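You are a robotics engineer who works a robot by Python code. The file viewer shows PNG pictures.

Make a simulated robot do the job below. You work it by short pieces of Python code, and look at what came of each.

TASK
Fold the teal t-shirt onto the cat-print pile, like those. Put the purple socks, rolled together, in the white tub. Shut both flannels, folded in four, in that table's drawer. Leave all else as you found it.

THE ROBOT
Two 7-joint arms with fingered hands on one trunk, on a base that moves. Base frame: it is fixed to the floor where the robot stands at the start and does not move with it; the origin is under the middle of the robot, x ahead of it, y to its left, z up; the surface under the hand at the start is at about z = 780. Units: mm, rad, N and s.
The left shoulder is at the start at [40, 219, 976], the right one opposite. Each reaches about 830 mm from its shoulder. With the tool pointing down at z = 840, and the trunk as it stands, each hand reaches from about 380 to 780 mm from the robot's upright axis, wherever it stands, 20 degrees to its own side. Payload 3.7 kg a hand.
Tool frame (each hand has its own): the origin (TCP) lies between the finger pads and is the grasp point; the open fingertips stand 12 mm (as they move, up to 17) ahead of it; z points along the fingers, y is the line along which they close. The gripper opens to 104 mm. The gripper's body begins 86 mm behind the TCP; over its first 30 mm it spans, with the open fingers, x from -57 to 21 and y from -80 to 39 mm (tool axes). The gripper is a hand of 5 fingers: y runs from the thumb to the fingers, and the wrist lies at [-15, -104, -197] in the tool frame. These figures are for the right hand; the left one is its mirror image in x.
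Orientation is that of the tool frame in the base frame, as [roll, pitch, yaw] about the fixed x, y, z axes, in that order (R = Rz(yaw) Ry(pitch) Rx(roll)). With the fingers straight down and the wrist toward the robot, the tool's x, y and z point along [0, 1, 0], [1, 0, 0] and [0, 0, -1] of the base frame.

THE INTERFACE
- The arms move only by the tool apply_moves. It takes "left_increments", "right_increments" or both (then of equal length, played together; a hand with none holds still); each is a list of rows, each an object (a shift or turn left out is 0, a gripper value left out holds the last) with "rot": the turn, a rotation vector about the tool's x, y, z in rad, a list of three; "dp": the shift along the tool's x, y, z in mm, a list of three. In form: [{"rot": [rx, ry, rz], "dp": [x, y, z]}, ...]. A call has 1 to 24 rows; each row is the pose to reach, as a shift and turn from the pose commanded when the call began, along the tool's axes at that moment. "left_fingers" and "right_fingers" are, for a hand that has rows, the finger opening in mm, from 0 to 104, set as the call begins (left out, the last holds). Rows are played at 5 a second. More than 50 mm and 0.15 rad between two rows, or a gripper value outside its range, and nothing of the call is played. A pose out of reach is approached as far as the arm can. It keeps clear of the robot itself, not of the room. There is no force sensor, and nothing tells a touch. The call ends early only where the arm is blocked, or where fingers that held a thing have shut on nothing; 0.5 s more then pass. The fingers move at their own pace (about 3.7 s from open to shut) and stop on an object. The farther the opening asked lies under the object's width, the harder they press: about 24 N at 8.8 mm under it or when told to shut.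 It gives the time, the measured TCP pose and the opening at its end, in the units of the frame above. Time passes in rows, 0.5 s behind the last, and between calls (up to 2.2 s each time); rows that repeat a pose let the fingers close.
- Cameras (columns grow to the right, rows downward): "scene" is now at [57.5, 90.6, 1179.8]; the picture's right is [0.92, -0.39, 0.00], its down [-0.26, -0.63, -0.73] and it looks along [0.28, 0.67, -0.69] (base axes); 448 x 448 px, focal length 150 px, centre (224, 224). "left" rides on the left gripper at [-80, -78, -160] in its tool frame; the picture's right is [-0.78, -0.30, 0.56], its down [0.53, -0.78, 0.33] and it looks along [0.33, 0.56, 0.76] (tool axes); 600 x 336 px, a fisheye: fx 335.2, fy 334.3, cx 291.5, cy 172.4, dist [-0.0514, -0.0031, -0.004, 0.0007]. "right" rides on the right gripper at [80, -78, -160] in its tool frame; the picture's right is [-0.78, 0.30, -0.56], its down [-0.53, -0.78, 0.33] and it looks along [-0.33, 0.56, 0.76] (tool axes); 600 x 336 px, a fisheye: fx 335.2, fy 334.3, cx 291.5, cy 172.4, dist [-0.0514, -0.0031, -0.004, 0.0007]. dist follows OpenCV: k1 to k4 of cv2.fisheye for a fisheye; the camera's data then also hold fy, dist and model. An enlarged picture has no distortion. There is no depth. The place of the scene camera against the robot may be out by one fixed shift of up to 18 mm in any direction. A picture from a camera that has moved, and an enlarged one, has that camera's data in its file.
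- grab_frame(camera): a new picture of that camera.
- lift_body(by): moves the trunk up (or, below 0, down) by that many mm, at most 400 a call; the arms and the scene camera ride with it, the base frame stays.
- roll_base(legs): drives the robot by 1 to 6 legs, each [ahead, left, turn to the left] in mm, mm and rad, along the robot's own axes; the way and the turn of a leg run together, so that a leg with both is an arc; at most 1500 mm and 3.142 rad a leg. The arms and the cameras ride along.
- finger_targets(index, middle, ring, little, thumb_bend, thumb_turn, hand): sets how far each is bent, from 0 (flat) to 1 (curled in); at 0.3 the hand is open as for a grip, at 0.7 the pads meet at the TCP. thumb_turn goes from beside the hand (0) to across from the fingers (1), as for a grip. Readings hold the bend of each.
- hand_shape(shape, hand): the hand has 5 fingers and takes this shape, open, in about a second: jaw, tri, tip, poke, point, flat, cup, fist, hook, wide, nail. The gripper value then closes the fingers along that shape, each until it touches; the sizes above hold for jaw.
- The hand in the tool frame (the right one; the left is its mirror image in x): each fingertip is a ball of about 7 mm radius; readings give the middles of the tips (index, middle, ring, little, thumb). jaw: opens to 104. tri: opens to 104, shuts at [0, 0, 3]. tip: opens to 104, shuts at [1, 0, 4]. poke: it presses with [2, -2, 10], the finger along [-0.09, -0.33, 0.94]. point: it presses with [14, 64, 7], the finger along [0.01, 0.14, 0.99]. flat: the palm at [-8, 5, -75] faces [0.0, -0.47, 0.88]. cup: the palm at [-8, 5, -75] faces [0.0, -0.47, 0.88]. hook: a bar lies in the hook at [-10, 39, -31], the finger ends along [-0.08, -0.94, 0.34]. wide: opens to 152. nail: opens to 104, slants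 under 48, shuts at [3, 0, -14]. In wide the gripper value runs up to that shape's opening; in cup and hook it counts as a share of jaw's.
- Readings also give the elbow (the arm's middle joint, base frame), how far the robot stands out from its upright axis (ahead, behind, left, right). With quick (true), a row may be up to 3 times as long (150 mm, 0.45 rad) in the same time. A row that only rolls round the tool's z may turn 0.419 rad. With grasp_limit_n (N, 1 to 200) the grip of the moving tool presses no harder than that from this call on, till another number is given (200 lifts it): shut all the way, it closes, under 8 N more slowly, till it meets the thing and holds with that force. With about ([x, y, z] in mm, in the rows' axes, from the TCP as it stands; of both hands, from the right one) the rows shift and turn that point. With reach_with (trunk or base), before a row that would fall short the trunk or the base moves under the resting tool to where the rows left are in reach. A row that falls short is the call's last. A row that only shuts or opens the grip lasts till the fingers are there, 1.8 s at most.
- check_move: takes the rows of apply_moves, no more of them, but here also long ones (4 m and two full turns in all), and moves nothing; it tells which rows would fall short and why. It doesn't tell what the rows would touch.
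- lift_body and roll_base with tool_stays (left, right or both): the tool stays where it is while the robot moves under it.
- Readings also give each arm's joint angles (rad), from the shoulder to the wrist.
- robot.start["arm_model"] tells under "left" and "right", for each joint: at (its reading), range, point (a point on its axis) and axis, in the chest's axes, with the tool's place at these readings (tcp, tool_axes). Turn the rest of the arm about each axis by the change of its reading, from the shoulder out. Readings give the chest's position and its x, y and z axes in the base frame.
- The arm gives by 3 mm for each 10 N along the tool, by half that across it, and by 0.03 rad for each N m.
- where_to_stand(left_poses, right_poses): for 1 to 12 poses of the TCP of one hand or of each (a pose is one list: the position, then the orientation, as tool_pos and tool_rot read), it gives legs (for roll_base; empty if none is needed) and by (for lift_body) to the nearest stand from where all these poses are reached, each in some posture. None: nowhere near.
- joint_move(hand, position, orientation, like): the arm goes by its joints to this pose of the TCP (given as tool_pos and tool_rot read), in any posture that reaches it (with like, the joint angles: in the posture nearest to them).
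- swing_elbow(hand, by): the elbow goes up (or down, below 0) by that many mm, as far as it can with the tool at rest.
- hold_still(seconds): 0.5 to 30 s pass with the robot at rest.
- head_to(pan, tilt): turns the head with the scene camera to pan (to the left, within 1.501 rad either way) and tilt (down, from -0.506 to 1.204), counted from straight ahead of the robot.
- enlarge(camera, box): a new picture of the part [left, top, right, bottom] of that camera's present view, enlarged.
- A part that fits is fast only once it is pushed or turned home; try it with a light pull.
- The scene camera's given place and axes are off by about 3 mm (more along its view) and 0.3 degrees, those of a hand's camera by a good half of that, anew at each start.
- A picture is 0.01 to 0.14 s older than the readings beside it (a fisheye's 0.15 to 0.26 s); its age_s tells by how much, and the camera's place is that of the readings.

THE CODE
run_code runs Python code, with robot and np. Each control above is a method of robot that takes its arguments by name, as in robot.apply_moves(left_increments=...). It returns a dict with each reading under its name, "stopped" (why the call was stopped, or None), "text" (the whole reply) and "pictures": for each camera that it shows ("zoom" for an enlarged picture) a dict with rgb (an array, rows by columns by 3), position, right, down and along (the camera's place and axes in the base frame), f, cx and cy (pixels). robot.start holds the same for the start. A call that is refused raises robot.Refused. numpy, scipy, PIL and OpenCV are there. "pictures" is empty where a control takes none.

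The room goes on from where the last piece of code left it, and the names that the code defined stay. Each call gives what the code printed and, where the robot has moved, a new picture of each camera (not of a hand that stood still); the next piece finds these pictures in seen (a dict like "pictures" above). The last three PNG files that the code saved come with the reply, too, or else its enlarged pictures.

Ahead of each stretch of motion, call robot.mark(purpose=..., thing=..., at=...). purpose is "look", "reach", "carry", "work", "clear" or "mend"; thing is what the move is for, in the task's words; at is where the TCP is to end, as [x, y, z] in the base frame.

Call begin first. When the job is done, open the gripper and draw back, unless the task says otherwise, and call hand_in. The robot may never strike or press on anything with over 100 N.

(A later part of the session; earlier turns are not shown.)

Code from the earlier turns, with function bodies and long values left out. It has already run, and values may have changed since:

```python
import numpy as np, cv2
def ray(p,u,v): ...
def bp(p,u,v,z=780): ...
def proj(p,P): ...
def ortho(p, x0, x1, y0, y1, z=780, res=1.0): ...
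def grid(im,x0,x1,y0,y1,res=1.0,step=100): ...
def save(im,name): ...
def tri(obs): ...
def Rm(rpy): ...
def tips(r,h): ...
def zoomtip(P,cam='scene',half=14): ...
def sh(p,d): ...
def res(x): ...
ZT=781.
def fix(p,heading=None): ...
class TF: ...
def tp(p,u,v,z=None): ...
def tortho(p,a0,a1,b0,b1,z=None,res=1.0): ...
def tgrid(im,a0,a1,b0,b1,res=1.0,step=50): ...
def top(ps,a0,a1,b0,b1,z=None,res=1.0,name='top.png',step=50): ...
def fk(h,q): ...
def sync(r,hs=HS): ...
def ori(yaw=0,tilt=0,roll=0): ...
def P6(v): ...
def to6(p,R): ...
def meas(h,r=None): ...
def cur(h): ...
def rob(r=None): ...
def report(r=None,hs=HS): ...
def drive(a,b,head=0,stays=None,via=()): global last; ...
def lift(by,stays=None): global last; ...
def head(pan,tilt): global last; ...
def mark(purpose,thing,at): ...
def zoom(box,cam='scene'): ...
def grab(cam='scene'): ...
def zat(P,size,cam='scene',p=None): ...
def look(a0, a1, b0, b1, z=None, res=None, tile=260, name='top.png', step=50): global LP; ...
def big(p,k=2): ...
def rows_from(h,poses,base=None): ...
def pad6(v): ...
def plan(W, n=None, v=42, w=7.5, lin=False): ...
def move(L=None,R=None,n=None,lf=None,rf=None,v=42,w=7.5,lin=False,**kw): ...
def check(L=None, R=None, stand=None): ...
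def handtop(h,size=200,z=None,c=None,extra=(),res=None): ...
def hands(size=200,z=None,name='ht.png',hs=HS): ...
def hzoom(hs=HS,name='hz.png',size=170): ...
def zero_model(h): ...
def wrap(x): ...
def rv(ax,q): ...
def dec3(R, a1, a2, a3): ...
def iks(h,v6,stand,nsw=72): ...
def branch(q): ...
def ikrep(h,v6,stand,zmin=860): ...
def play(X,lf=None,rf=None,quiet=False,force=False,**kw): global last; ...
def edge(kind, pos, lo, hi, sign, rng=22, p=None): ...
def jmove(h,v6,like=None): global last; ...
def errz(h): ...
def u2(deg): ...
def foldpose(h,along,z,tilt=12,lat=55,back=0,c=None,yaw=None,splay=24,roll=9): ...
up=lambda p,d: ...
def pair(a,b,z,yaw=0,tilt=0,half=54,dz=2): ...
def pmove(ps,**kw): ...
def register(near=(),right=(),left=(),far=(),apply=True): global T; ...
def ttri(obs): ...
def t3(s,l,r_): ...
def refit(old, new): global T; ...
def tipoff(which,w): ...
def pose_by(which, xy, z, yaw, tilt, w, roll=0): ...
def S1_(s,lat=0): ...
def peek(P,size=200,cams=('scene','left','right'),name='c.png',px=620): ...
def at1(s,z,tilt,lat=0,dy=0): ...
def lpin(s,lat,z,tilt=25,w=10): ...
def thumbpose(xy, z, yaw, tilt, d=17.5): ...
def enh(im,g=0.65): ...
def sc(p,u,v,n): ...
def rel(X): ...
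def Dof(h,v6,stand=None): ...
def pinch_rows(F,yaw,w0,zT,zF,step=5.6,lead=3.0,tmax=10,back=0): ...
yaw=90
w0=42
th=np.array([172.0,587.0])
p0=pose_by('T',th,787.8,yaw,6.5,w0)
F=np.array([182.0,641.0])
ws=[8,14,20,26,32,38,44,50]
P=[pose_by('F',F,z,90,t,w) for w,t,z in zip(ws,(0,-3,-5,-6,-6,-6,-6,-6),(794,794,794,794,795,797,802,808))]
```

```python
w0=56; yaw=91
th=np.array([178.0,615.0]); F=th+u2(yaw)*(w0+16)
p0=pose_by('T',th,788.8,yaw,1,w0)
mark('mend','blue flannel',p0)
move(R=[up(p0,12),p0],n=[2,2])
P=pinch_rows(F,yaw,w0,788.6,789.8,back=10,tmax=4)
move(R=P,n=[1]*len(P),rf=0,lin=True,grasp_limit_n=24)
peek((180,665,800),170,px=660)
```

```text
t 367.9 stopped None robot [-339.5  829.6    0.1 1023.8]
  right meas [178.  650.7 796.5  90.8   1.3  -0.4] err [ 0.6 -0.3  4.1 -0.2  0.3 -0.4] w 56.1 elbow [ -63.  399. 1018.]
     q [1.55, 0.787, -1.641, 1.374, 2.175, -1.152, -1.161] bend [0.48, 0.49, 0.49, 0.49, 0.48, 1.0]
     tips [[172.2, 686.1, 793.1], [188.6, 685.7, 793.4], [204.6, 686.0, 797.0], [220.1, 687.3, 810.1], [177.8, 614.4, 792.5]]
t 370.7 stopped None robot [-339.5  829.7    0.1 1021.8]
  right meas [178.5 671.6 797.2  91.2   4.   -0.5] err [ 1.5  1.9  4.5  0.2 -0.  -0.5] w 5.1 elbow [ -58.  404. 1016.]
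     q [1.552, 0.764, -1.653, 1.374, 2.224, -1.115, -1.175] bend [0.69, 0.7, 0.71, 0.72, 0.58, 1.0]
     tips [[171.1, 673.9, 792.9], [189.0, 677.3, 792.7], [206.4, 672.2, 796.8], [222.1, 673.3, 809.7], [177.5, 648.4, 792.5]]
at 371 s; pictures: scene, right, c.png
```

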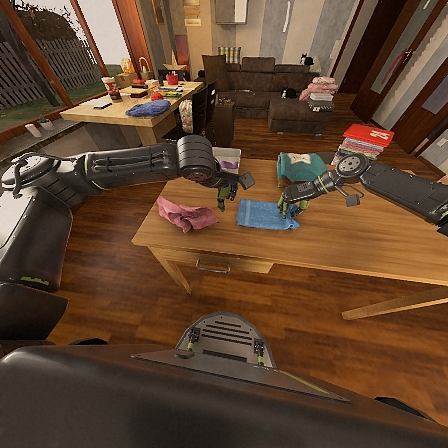

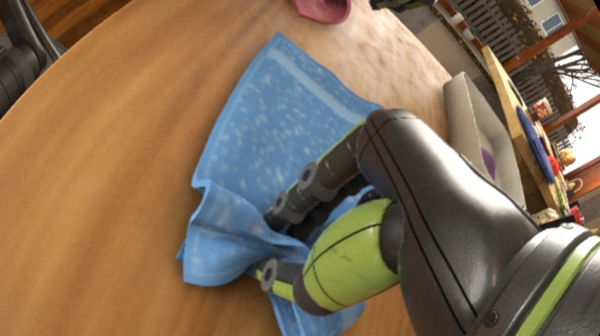

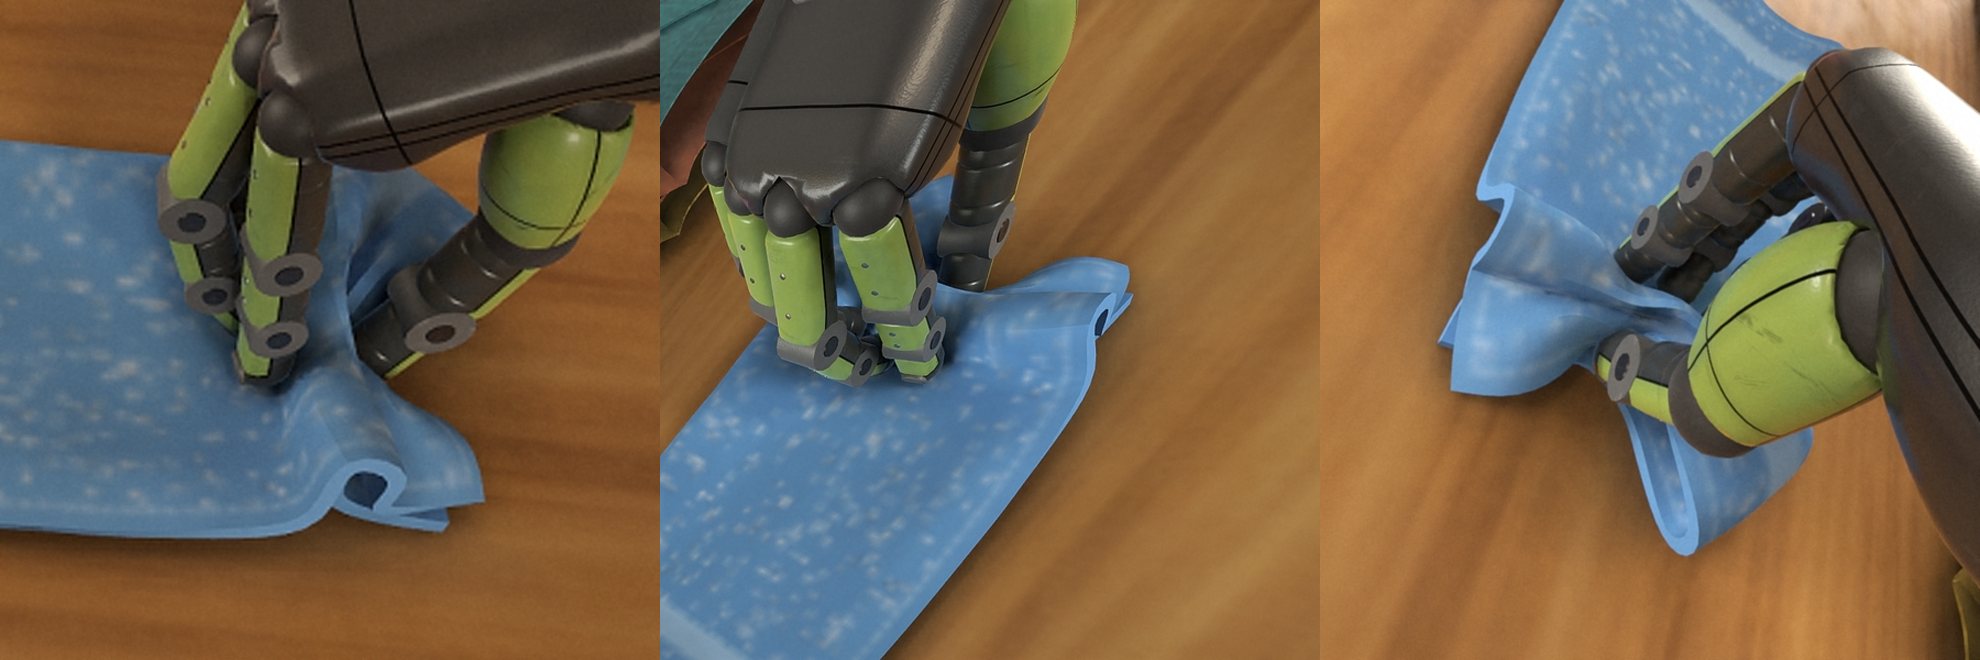

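```python
mark('work','blue flannel',(178,810,805))
move(R=[(177.5,669,796,91,4,0),(177.5,669,797,91,4,0),(177.5,669,797,91,4,0)],n=[1,1,1],lin=True)
move(R=[(178,676,835,91,3,0)],n=[3])
peek((180,665,810),200,px=660)
```

```text
t 371.9 stopped None robot [-339.5  829.6    0.1 1021.7]
  right meas [178.3 668.1 798.3  91.2   3.8  -0.4] err [ 0.8 -0.9  1.3  0.2 -0.2 -0.4] w 0.0 elbow [ -58.  403. 1017.]
     q [1.555, 0.766, -1.651, 1.37, 2.222, -1.126, -1.173] bend [0.69, 0.71, 0.71, 0.72, 0.63, 1.0]
     tips [[171.5, 672.8, 793.2], [191.5, 670.1, 794.7], [206.2, 668.7, 797.8], [221.8, 669.9, 810.7], [177.7, 651.2, 793.9]]
t 373.0 stopped None robot [-339.5  829.6    0.1 1021.6]
  right meas [178.7 675.  835.6  91.2   3.2  -0.3] err [ 0.7 -1.   0.6  0.2  0.2 -0.3] w 0.0 elbow [ -56.  405. 1032.]
     q [1.616, 0.756, -1.623, 1.384, 2.215, -1.178, -1.098] bend [0.69, 0.71, 0.71, 0.72, 0.63, 1.0]
     tips [[171.9, 679.7, 830.4], [185.1, 678.3, 831.3], [206.6, 675.6, 835.0], [222.3, 676.9, 847.9], [176.1, 658.4, 831.3]]
at 373 s; pictures: scene, right, c.png
```

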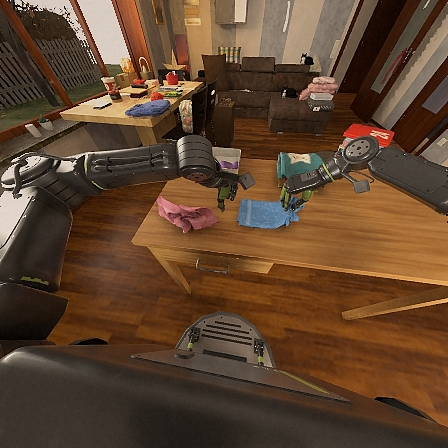

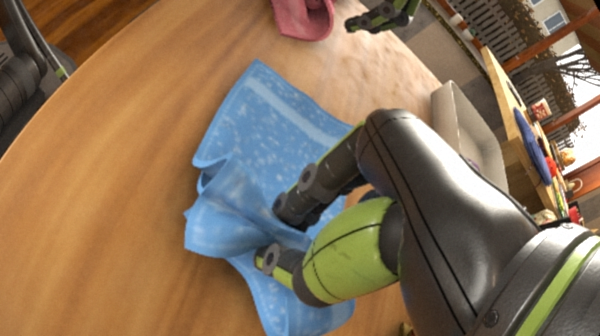

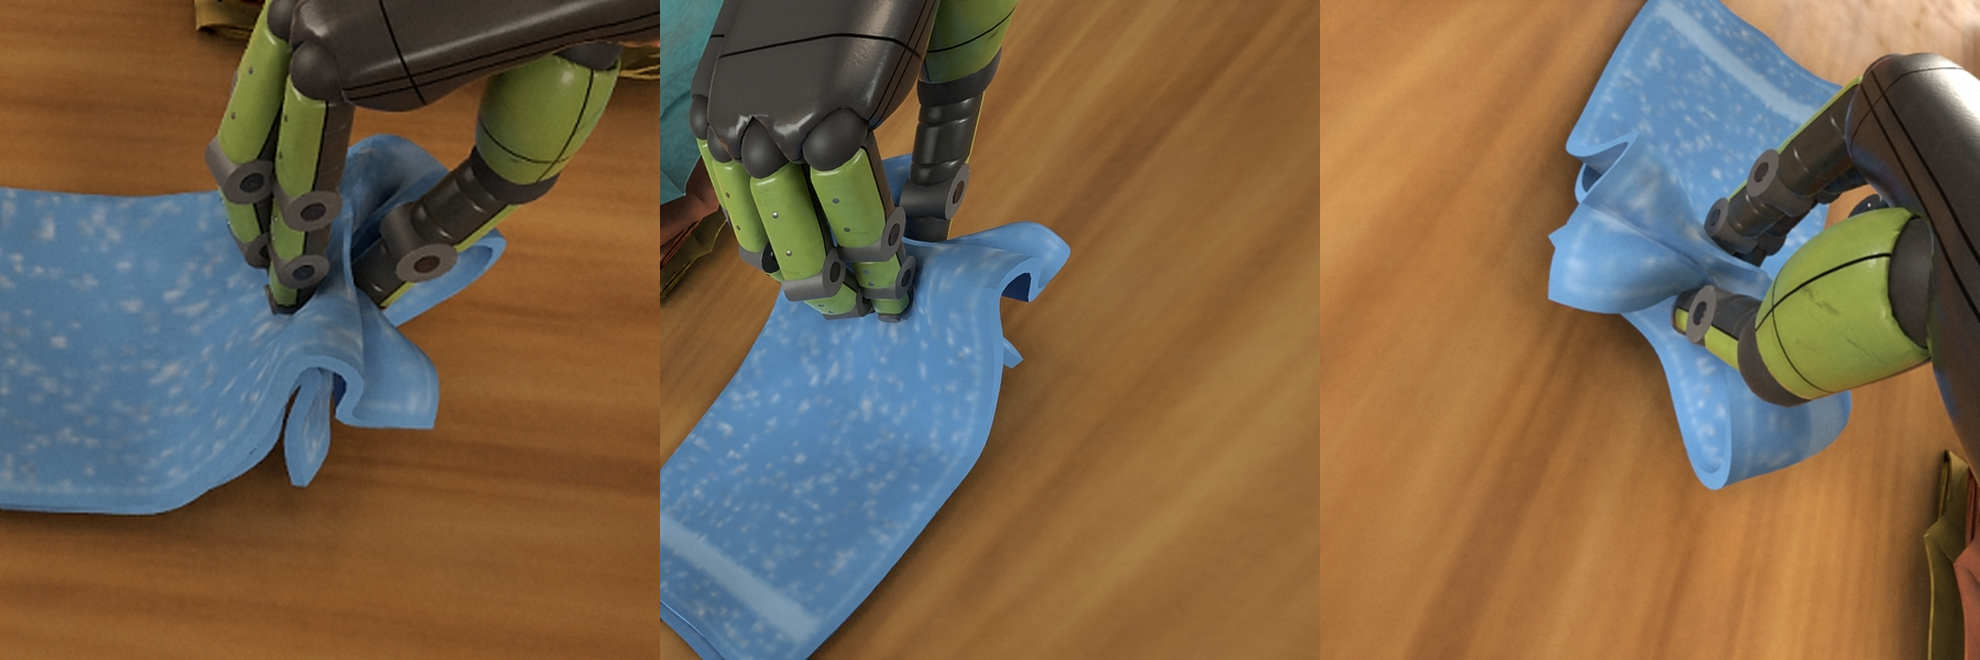

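```python
PL=[(132,920,880,-25,2,0),(130,965,895,-30,5,0),(130,990,900,-32,6,0),(130,995,900,-32,6,0)]
PR=[(179,700,856,91,-8,0),(180,735,858,91,-24,0),(180,762,840,91,-30,0),(180,776,818,91,-28,0)]
mark('work','blue flannel',PR[-1])
move(L=PL,R=PR,n=[2,3,2,2])
look(60,320,640,940,z=ZT+5,res=0.33)
peek((180,780,805),220,px=660)
```

```text
t 376.0 stopped None robot [-339.5  829.6    0.1 1024.4]
  left meas [129.5 995.2 900.1 -32.2   6.   -0. ] err [-0.5  0.2  0.1 -0.2 -0.  -0. ] w 42.3 elbow [-126. 1314. 1024.]
     q [1.534, 1.056, -1.306, 2.11, 1.302, -1.124, 0.552] bend [0.54, 0.54, 0.54, 0.54, 0.53, 1.0]
     tips [[150.3, 974.9, 898.6], [159.3, 989.0, 898.6], [169.5, 1003.7, 903.0], [176.3, 1016.2, 914.8], [104.6, 1010.4, 894.2]]
  right meas [179.7 775.6 818.2  90.9 -28.2  -0.3] err [-0.3 -0.4  0.2 -0.1 -0.2 -0.3] w 0.0 elbow [   7.  551. 1082.]
     q [1.772, 0.244, -1.852, 1.243, 1.925, -1.292, -0.66] bend [0.7, 0.71, 0.72, 0.72, 0.63, 1.0]
     tips [[173.5, 775.9, 812.7], [188.1, 775.0, 814.9], [207.6, 775.8, 817.7], [223.2, 783.6, 828.2], [177.8, 757.7, 823.7]]
at 376 s; pictures: scene, right, left, top.png, c.png
```

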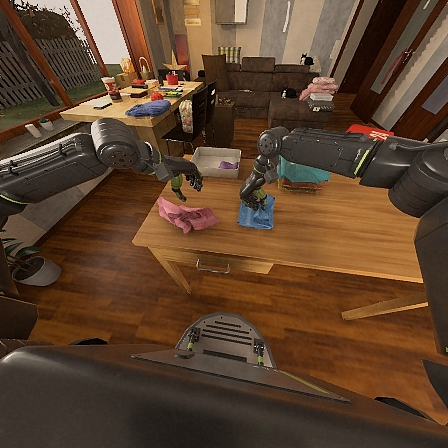

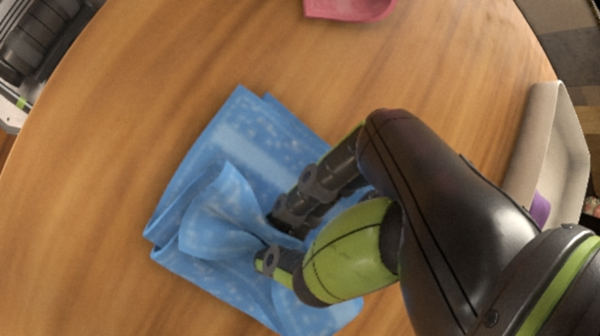

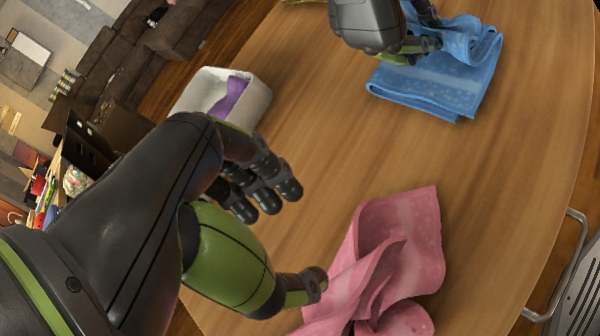

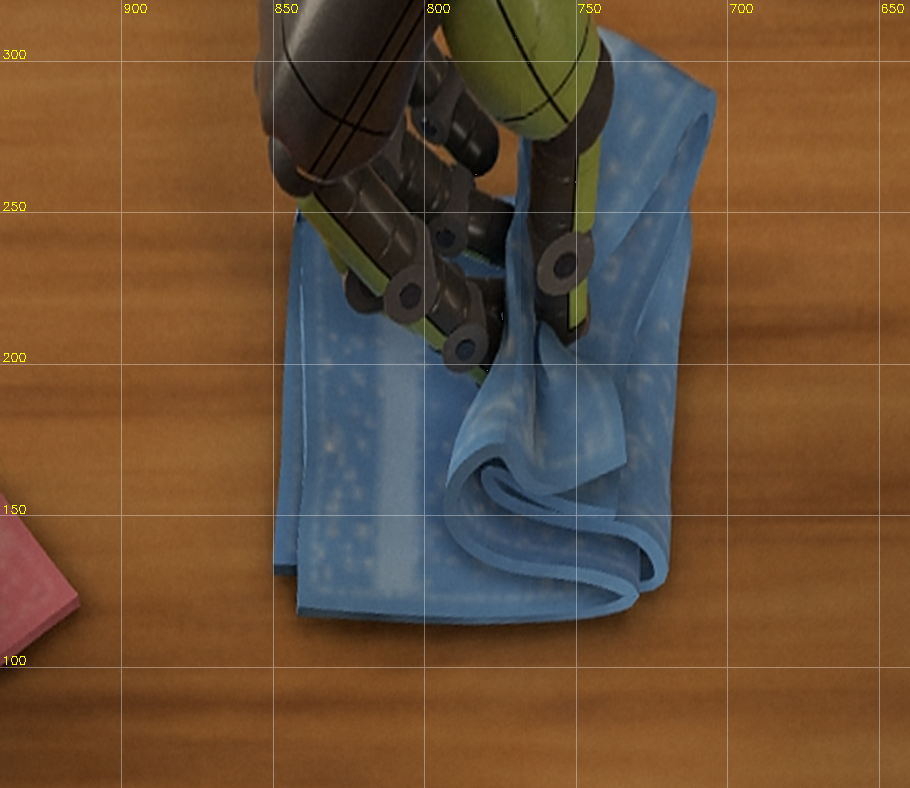

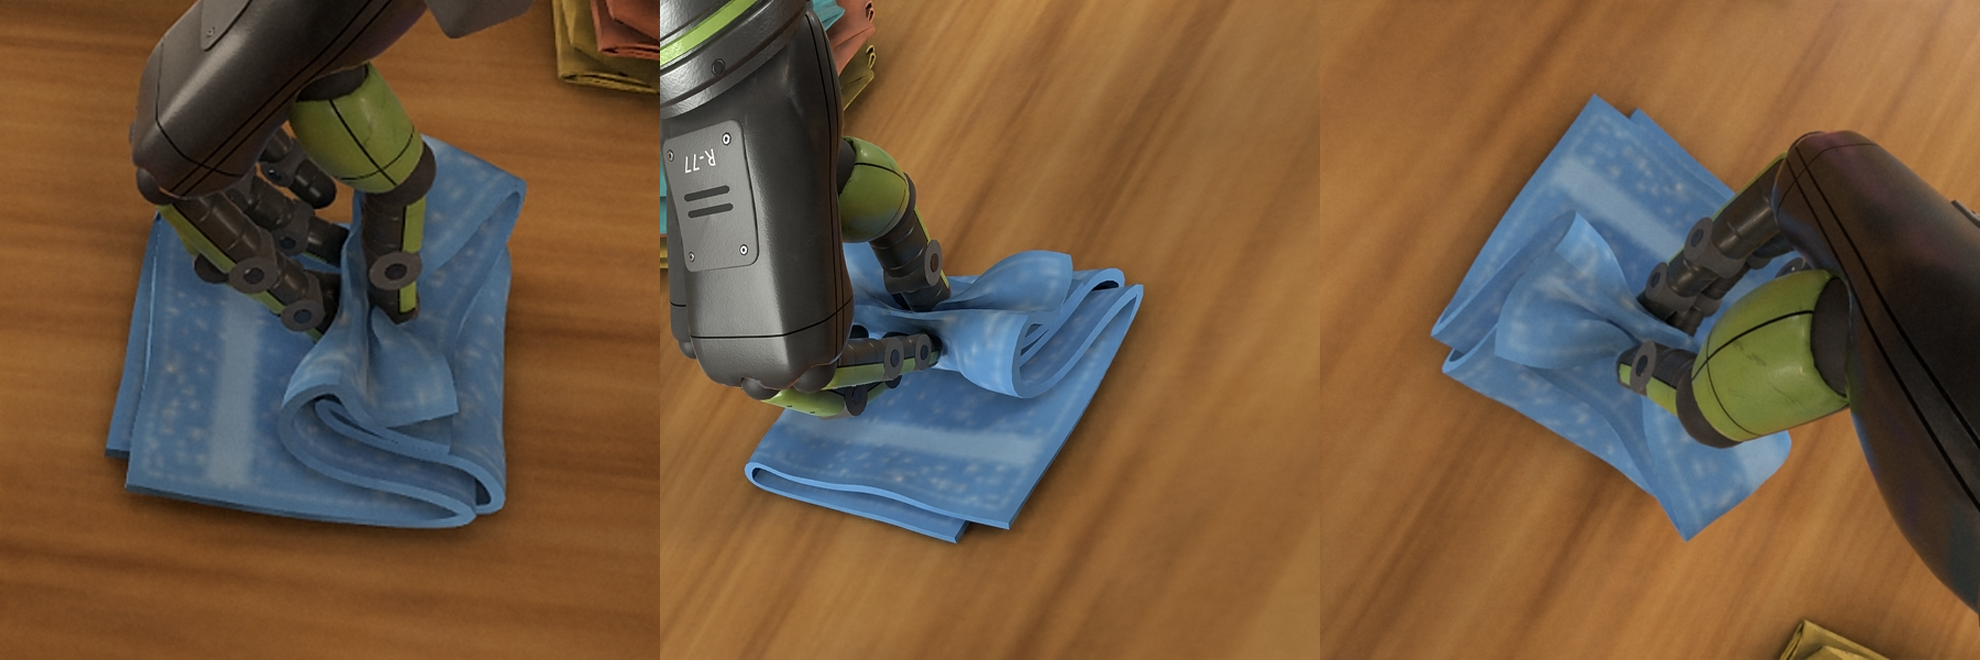

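```python
P=[(179,788,815,90,-18,0),thumbpose((178,771),809,90,4)]
move(R=P,n=[2,3],quiet=True)
P=[pose_by('T',(178,b),z,90,t,w) for b,z,t,w in ((771,808,12,22),(771,808,18,28),(772,808,20,34),(774,808,20,40),(778,809,20,46),(784,810,20,50))]
mark('clear','blue flannel',(178,840,860))
move(R=P,n=[1]*len(P),rf=50,lin=True,quiet=True,grasp_limit_n=200)
P=[pose_by('T',(178,800),816,88,18,50),pose_by('T',(176,818),845,84,14,50)]
move(R=P,n=[2,2])
look(60,320,640,940,z=ZT+10,res=0.33)
peek((180,780,805),220,px=660)
```

```text
t 380.8 stopped None robot [-339.5  829.6    0.1 1026.1]
  right meas [179.3 848.7 857.   83.9  14.   -0.3] err [ 0.  -0.4  1.1 -0.1  0.  -0.3] w 49.5 elbow [ -13.  473. 1032.]
     q [1.592, 0.503, -1.611, 1.445, 2.155, -0.805, -0.764] bend [0.51, 0.51, 0.51, 0.51, 0.52, 1.0]
     tips [[177.1, 881.9, 860.9], [193.4, 879.3, 861.3], [209.9, 877.6, 865.3], [224.5, 874.6, 877.5], [176.2, 818.4, 846.3]]
at 381 s; pictures: scene, right, top.png, c.png
```

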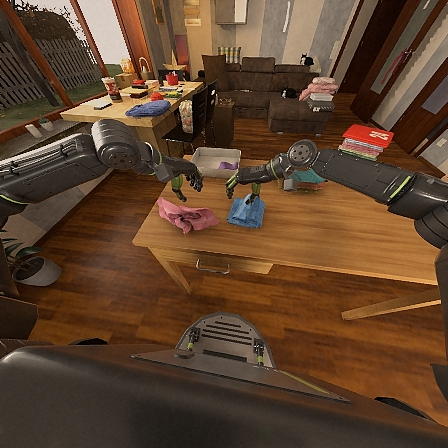

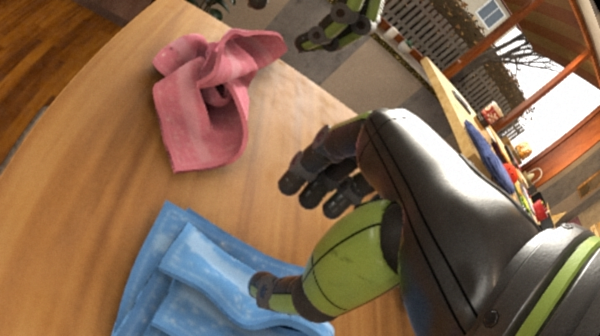

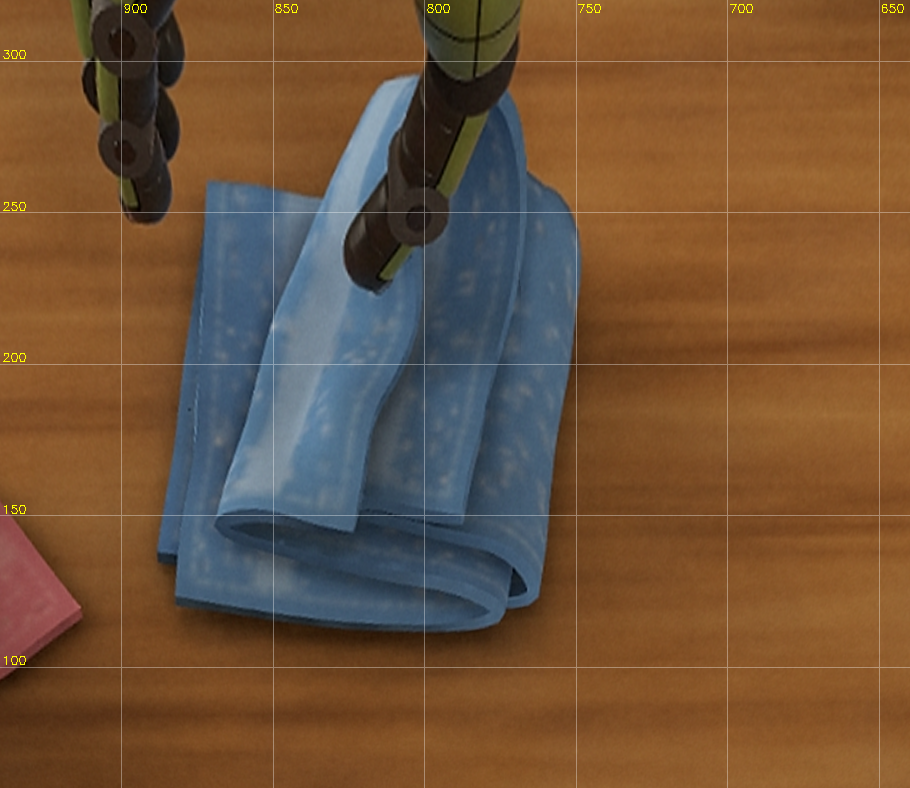

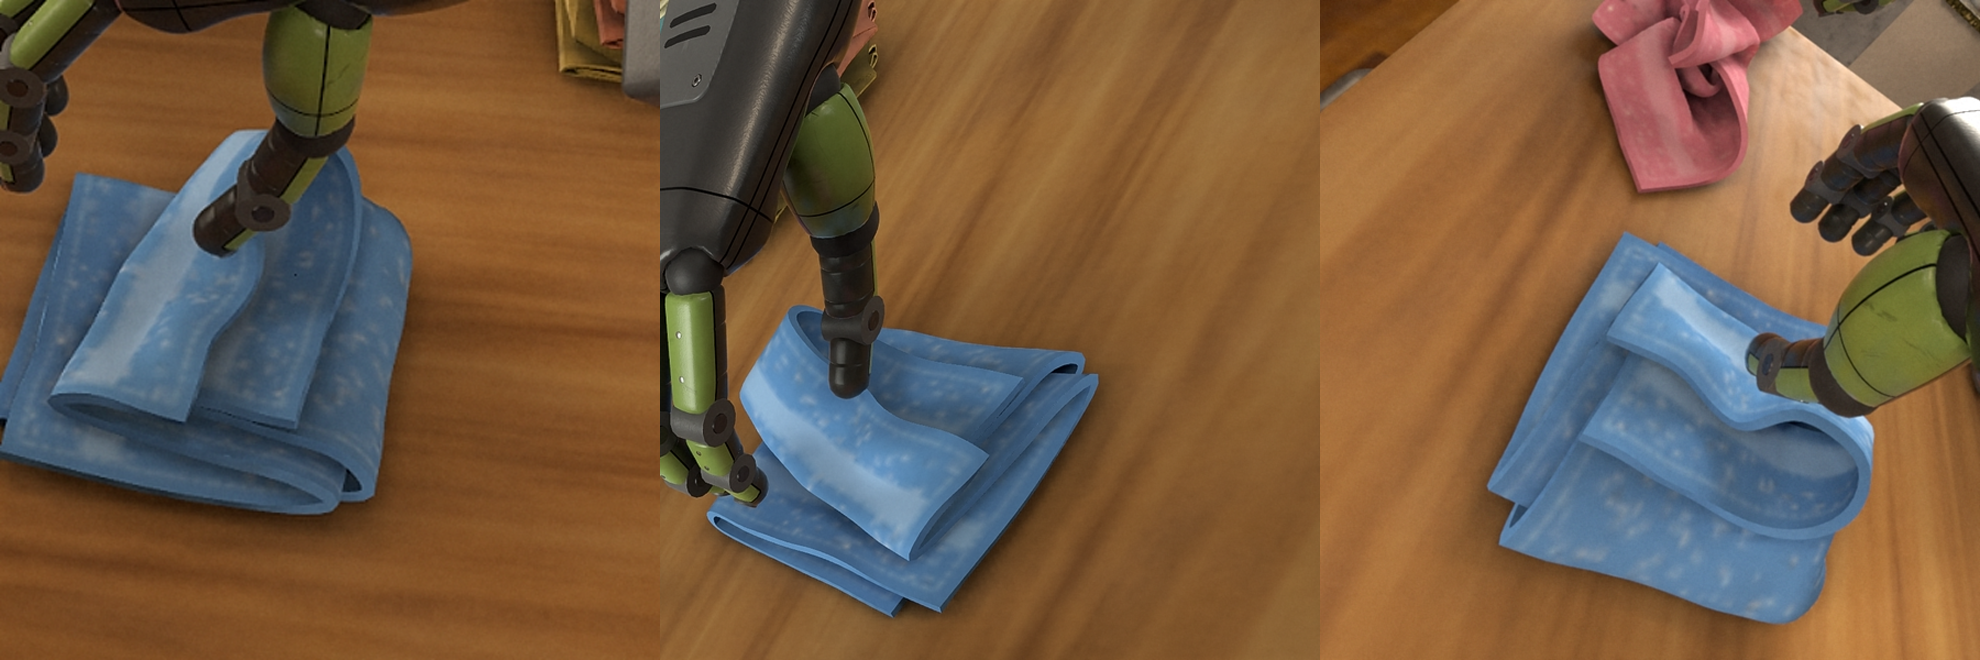

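```python
yaw=84; th=np.array([185.0,763.0])
p0=pose_by('T',th,794.5,yaw,7,10)
mark('mend','blue flannel',p0)
move(R=[(183,800,856,84,10,0),up(p0,40),up(p0,14),p0],n=[2,3,3,2],rf=10)
peek((185,790,805),170,px=660)
```

```text
t 383.6 stopped None robot [-339.5  829.6    0.1 1024.7]
  right meas [186.6 775.1 805.1  83.8   7.4  -0.5] err [ 0.3 -0.4  6.  -0.2  0.4 -0.5] w 10.1 elbow [ -28.  446. 1015.]
     q [1.539, 0.602, -1.642, 1.424, 2.119, -0.892, -0.871] bend [0.67, 0.67, 0.67, 0.66, 0.66, 1.0]
     tips [[182.1, 787.5, 801.8], [198.6, 785.4, 802.9], [215.1, 783.9, 808.0], [230.6, 782.6, 819.5], [185.3, 763.4, 799.9]]
at 384 s; pictures: scene, right, c.png
```

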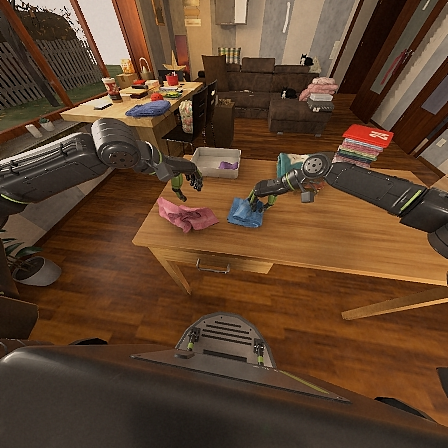

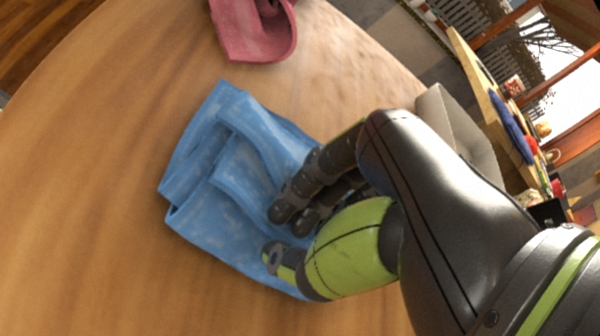

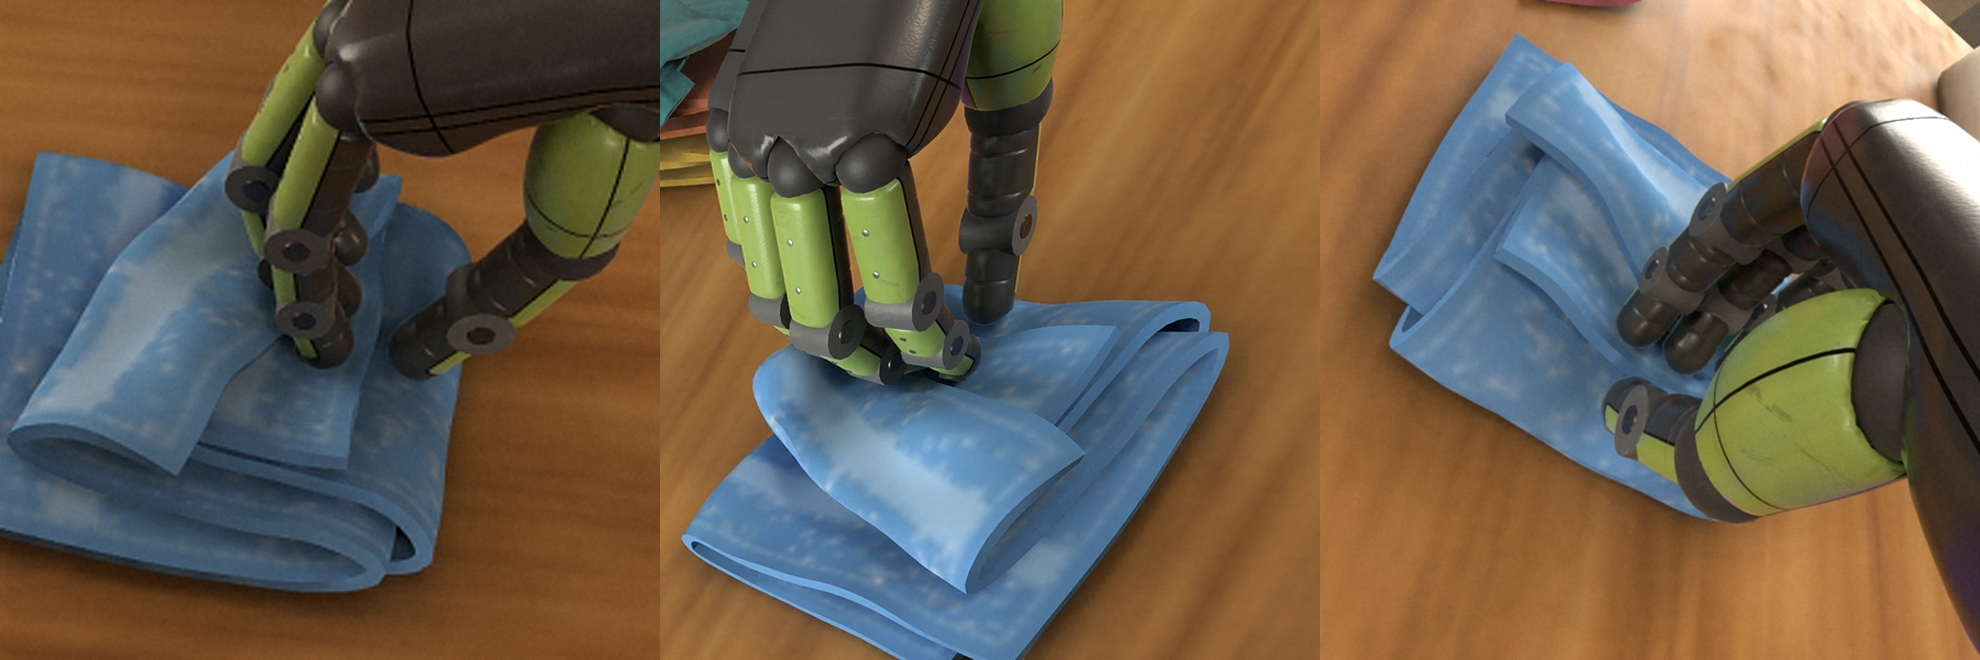

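```python
ws=list(np.arange(19,96,5.6))+[96]
P=[]
for w in ws:
    zF=802.3+max(0,w-50)*0.22
    t=np.degrees(np.arcsin((zF-797.6+0.5)/(w+16)))
    P.append(pose_by('T',th,797.6,yaw,float(t),w))
move(R=[pose_by('T',th,797.6,yaw,11,10)],n=[1],quiet=True)
move(R=P,n=[1]*len(P),rf=96,lin=True)
peek((185,820,805),220,px=660)
```

```text
t 387.9 stopped None robot [-339.5  829.6    0.1 1024.5]
  right meas [190.7 817.1 808.2  84.    7.6  -0.1] err [-0.1 -0.6 -0.   0.  -0.3 -0.1] w 95.9 elbow [ -12.  475. 1020.]
     q [1.559, 0.499, -1.663, 1.377, 2.117, -0.859, -0.817] bend [0.33, 0.33, 0.33, 0.33, 0.33, 0.97]
     tips [[190.6, 872.9, 811.9], [206.8, 870.7, 811.7], [224.2, 870.1, 815.3], [239.1, 863.9, 833.4], [185.3, 762.4, 797.6]]
at 388 s; pictures: scene, right, c.png
```

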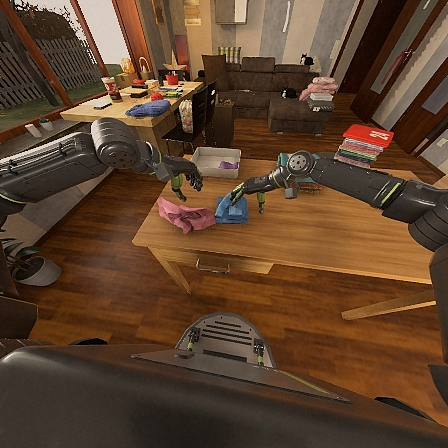

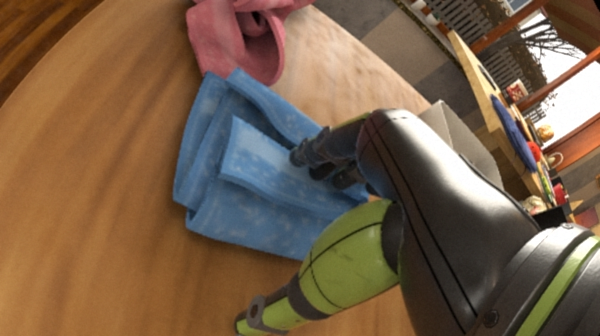

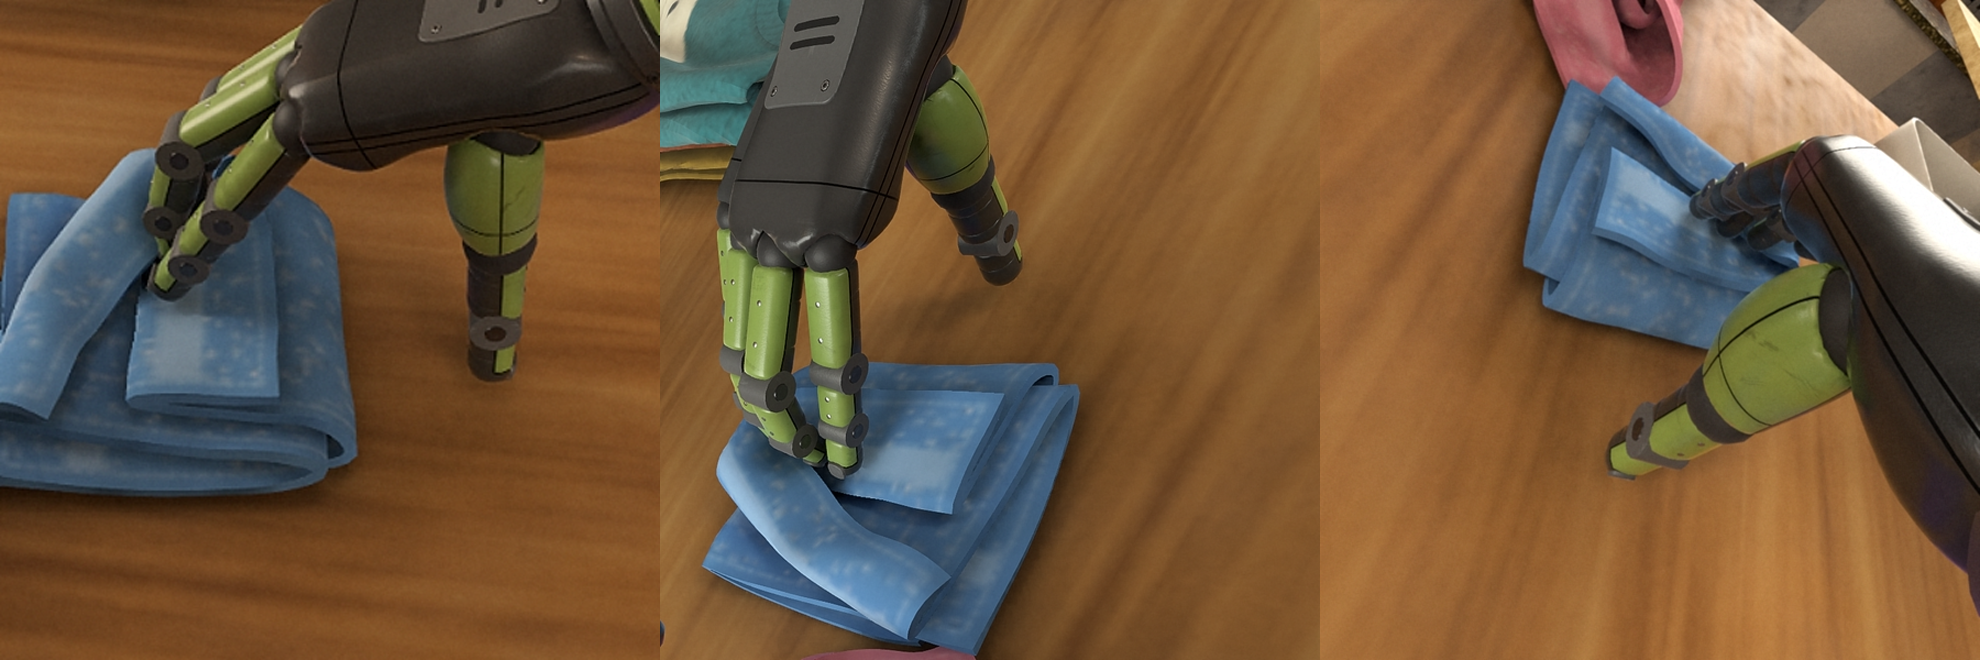

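```python
mark('mend','blue flannel',(185,700,805))
P=[pose_by('F',(194,868),802.5,86,0,92),pose_by('F',(188,810),803,89,-1,76),pose_by('F',(178,745),803,91,-1,58)]
move(R=P,n=[2,3,3],rf=54)
P=[up(P[-1],30),(150,790,850,90,3,0)]
mark('reach','pink flannel',(125,935,795))
move(R=P,n=[2,3],quiet=True)
look(20,320,620,1220,z=ZT+6,res=0.45)
```

```text
t 390.1 stopped None robot [-339.5  829.6    0.1 1025.2]
  right meas [178.4 707.2 808.5  90.8  -0.8  -0.3] err [-0.2 -0.9  1.4 -0.2  0.2 -0.3] w 54.3 elbow [ -40.  427. 1029.]
     q [1.592, 0.672, -1.66, 1.398, 2.121, -1.108, -1.007] bend [0.5, 0.49, 0.49, 0.49, 0.5, 1.0]
     tips [[172.5, 741.6, 805.0], [188.5, 742.1, 805.1], [206.1, 742.9, 808.7], [220.0, 745.2, 820.4], [178.9, 671.8, 806.3]]
at 392 s; pictures: scene, right, top.png
```

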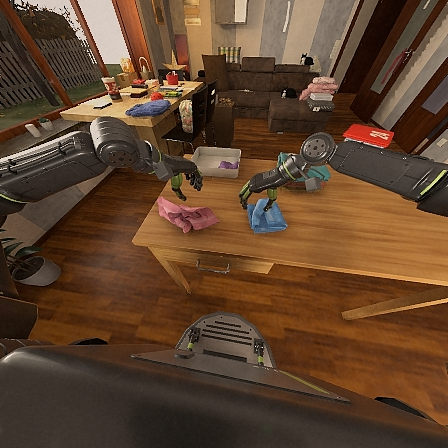

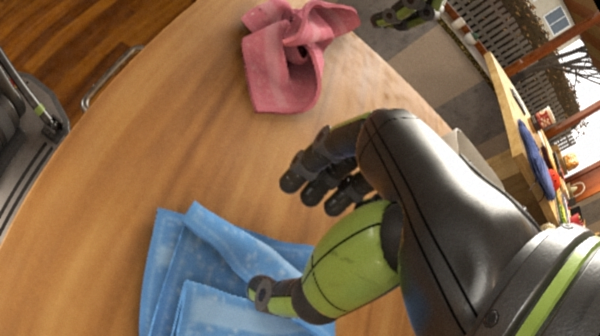

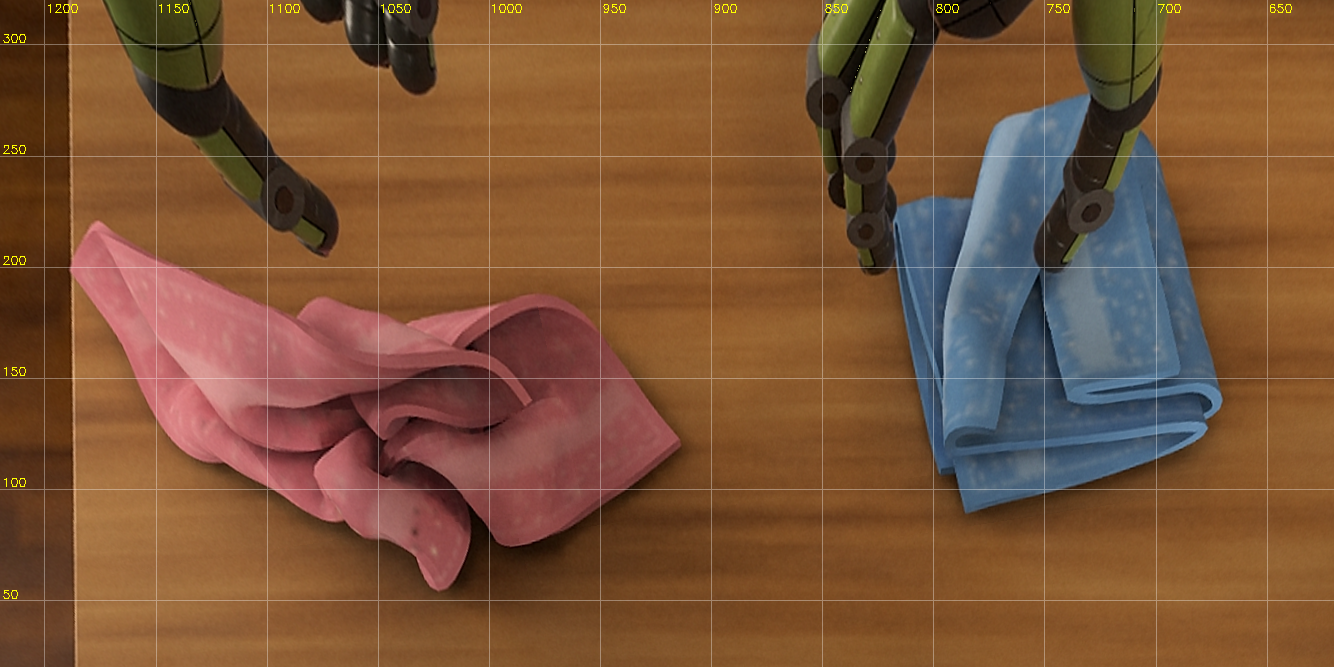

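```python
yaw=82; w0=50
th=np.array([119.0,902.0])
p0=pose_by('T',th,786.5,yaw,3,w0); print(np.round(p0,1))
mark('reach','pink flannel',p0)
move(L=[(125,1040,915,-34,6,0),(120,1090,930,-36,6,0)],R=[(132,880,842,86,3,0),up(p0,26)],n=[3,3],rf=w0)
hands(160,ZT+3,hs=('right',))
peek((125,935,800),170,px=660)
```

```text
[123.6 934.5 791.2  82.    3.    0. ]
t 393.3 stopped None robot [-339.5  829.6    0.1 1024.3]
  left meas [ 119.9 1089.5  931.   -35.8    6.2   -0.3] err [-0.1 -0.5  1.   0.2  0.2 -0.3] w 42.3 elbow [-193. 1348. 1029.]
     q [1.55, 1.293, -1.225, 2.011, 1.623, -1.115, 0.122] bend [0.54, 0.54, 0.54, 0.54, 0.53, 1.0]
     tips [[139.3, 1067.9, 929.6], [149.2, 1081.4, 929.5], [160.3, 1095.5, 933.8], [167.9, 1107.6, 945.6], [96.0, 1106.2, 925.0]]
  right meas [123.7 934.3 817.5  82.2   2.8   0.1] err [ 0.2 -0.1  0.3  0.2 -0.2  0.1] w 50.4 elbow [  10.  552. 1063.]
     q [1.707, 0.244, -1.803, 1.517, 1.909, -0.702, -0.297] bend [0.5, 0.51, 0.51, 0.5, 0.5, 1.0]
     tips [[122.5, 967.0, 814.4], [139.1, 963.9, 815.3], [155.9, 962.9, 819.2], [169.5, 962.6, 831.2], [119.2, 901.2, 812.9]]
at 393 s; pictures: scene, right, left, ht.png, c.png
```

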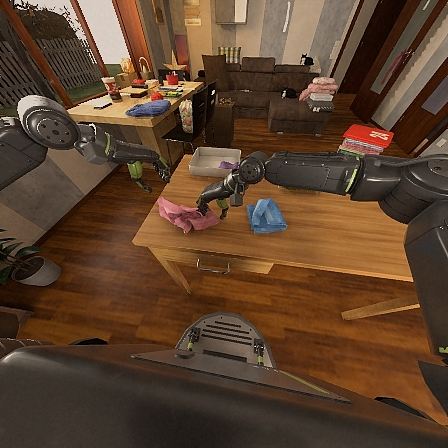

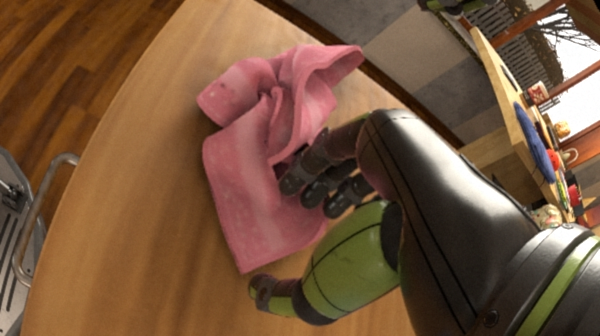

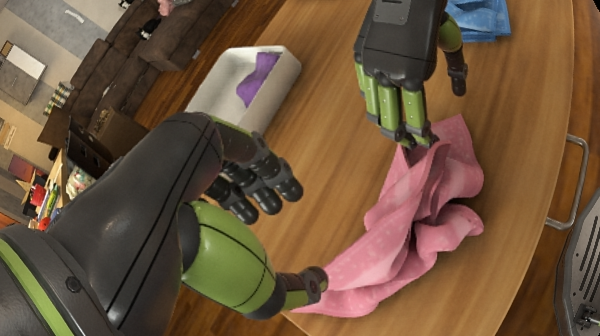

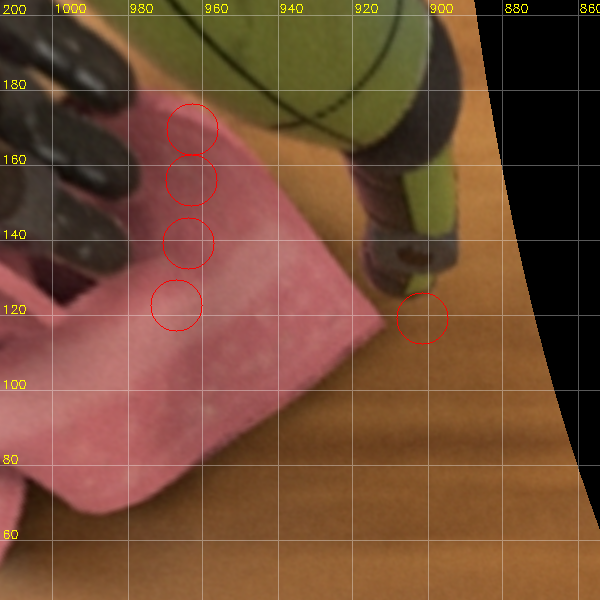

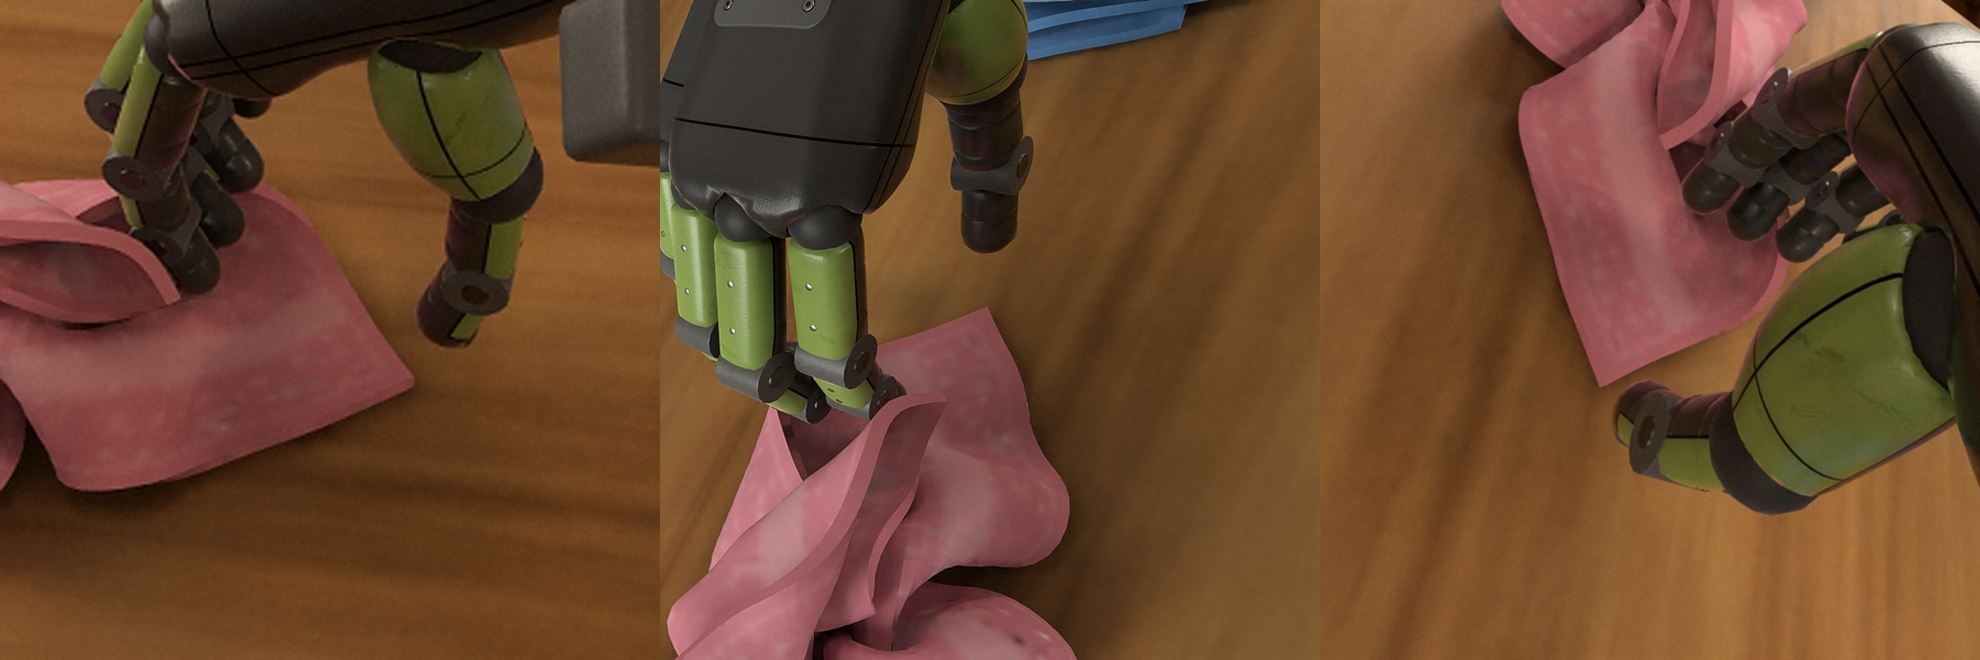

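```python
th=np.array([114.5,889.0]); F=th+u2(yaw)*(w0+16)
p0=pose_by('T',th,787,yaw,3,w0)
move(R=[up(p0,14),p0],n=[2,2])
P=pinch_rows(F,yaw,w0,787,790,back=5,tmax=6)
P+=[up(P[-1],2),up(P[-1],3),up(P[-1],3)]
move(R=P,n=[1]*len(P),rf=0,lin=True,grasp_limit_n=22)
mark('carry','pink flannel',(245,960,1165))
move(R=[(126,942,835,80,8,0)],n=[3])
peek((125,945,815),190,px=660)
```

```text
t 394.5 stopped None robot [-339.5  829.6    0.1 1024.5]
  right meas [119.  921.3 793.2  82.3   2.9   0. ] err [-0.  -0.2  1.5  0.3 -0.1 -0. ] w 50.1 elbow [   9.  540. 1054.]
     q [1.681, 0.278, -1.847, 1.559, 1.881, -0.648, -0.302] bend [0.51, 0.51, 0.51, 0.5, 0.5, 1.0]
     tips [[116.7, 954.2, 790.3], [134.3, 950.8, 791.1], [151.2, 949.8, 795.1], [164.8, 949.6, 807.0], [114.5, 888.2, 788.5]]
t 397.3 stopped None robot [-339.5  829.7    0.1 1024.4]
  right meas [121.4 941.7 795.6  82.    6.    0.1] err [-0.5 -0.  -0.   0.  -0.   0.1] w 0.0 elbow [  11.  549. 1046.]
     q [1.653, 0.251, -1.822, 1.532, 1.869, -0.611, -0.297] bend [0.7, 0.71, 0.72, 0.72, 0.7, 1.0]
     tips [[116.1, 944.6, 792.1], [133.0, 944.3, 791.9], [149.0, 937.8, 795.7], [163.4, 936.6, 807.0], [120.5, 931.4, 790.7]]
t 398.5 stopped None robot [-339.5  829.6    0.1 1024. ]
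  right meas [125.9 942.  835.3  80.2   8.1  -0. ] err [-0.1 -0.   0.3  0.2  0.1 -0. ] w 0.0 elbow [   7.  540. 1068.]
     q [1.726, 0.276, -1.803, 1.56, 1.909, -0.611, -0.258] bend [0.7, 0.71, 0.72, 0.72, 0.7, 1.0]
     tips [[119.5, 945.5, 830.9], [137.6, 944.4, 831.8], [153.4, 937.2, 835.5], [167.7, 935.2, 846.8], [124.7, 932.0, 830.0]]
at 399 s; pictures: scene, right, c.png
```

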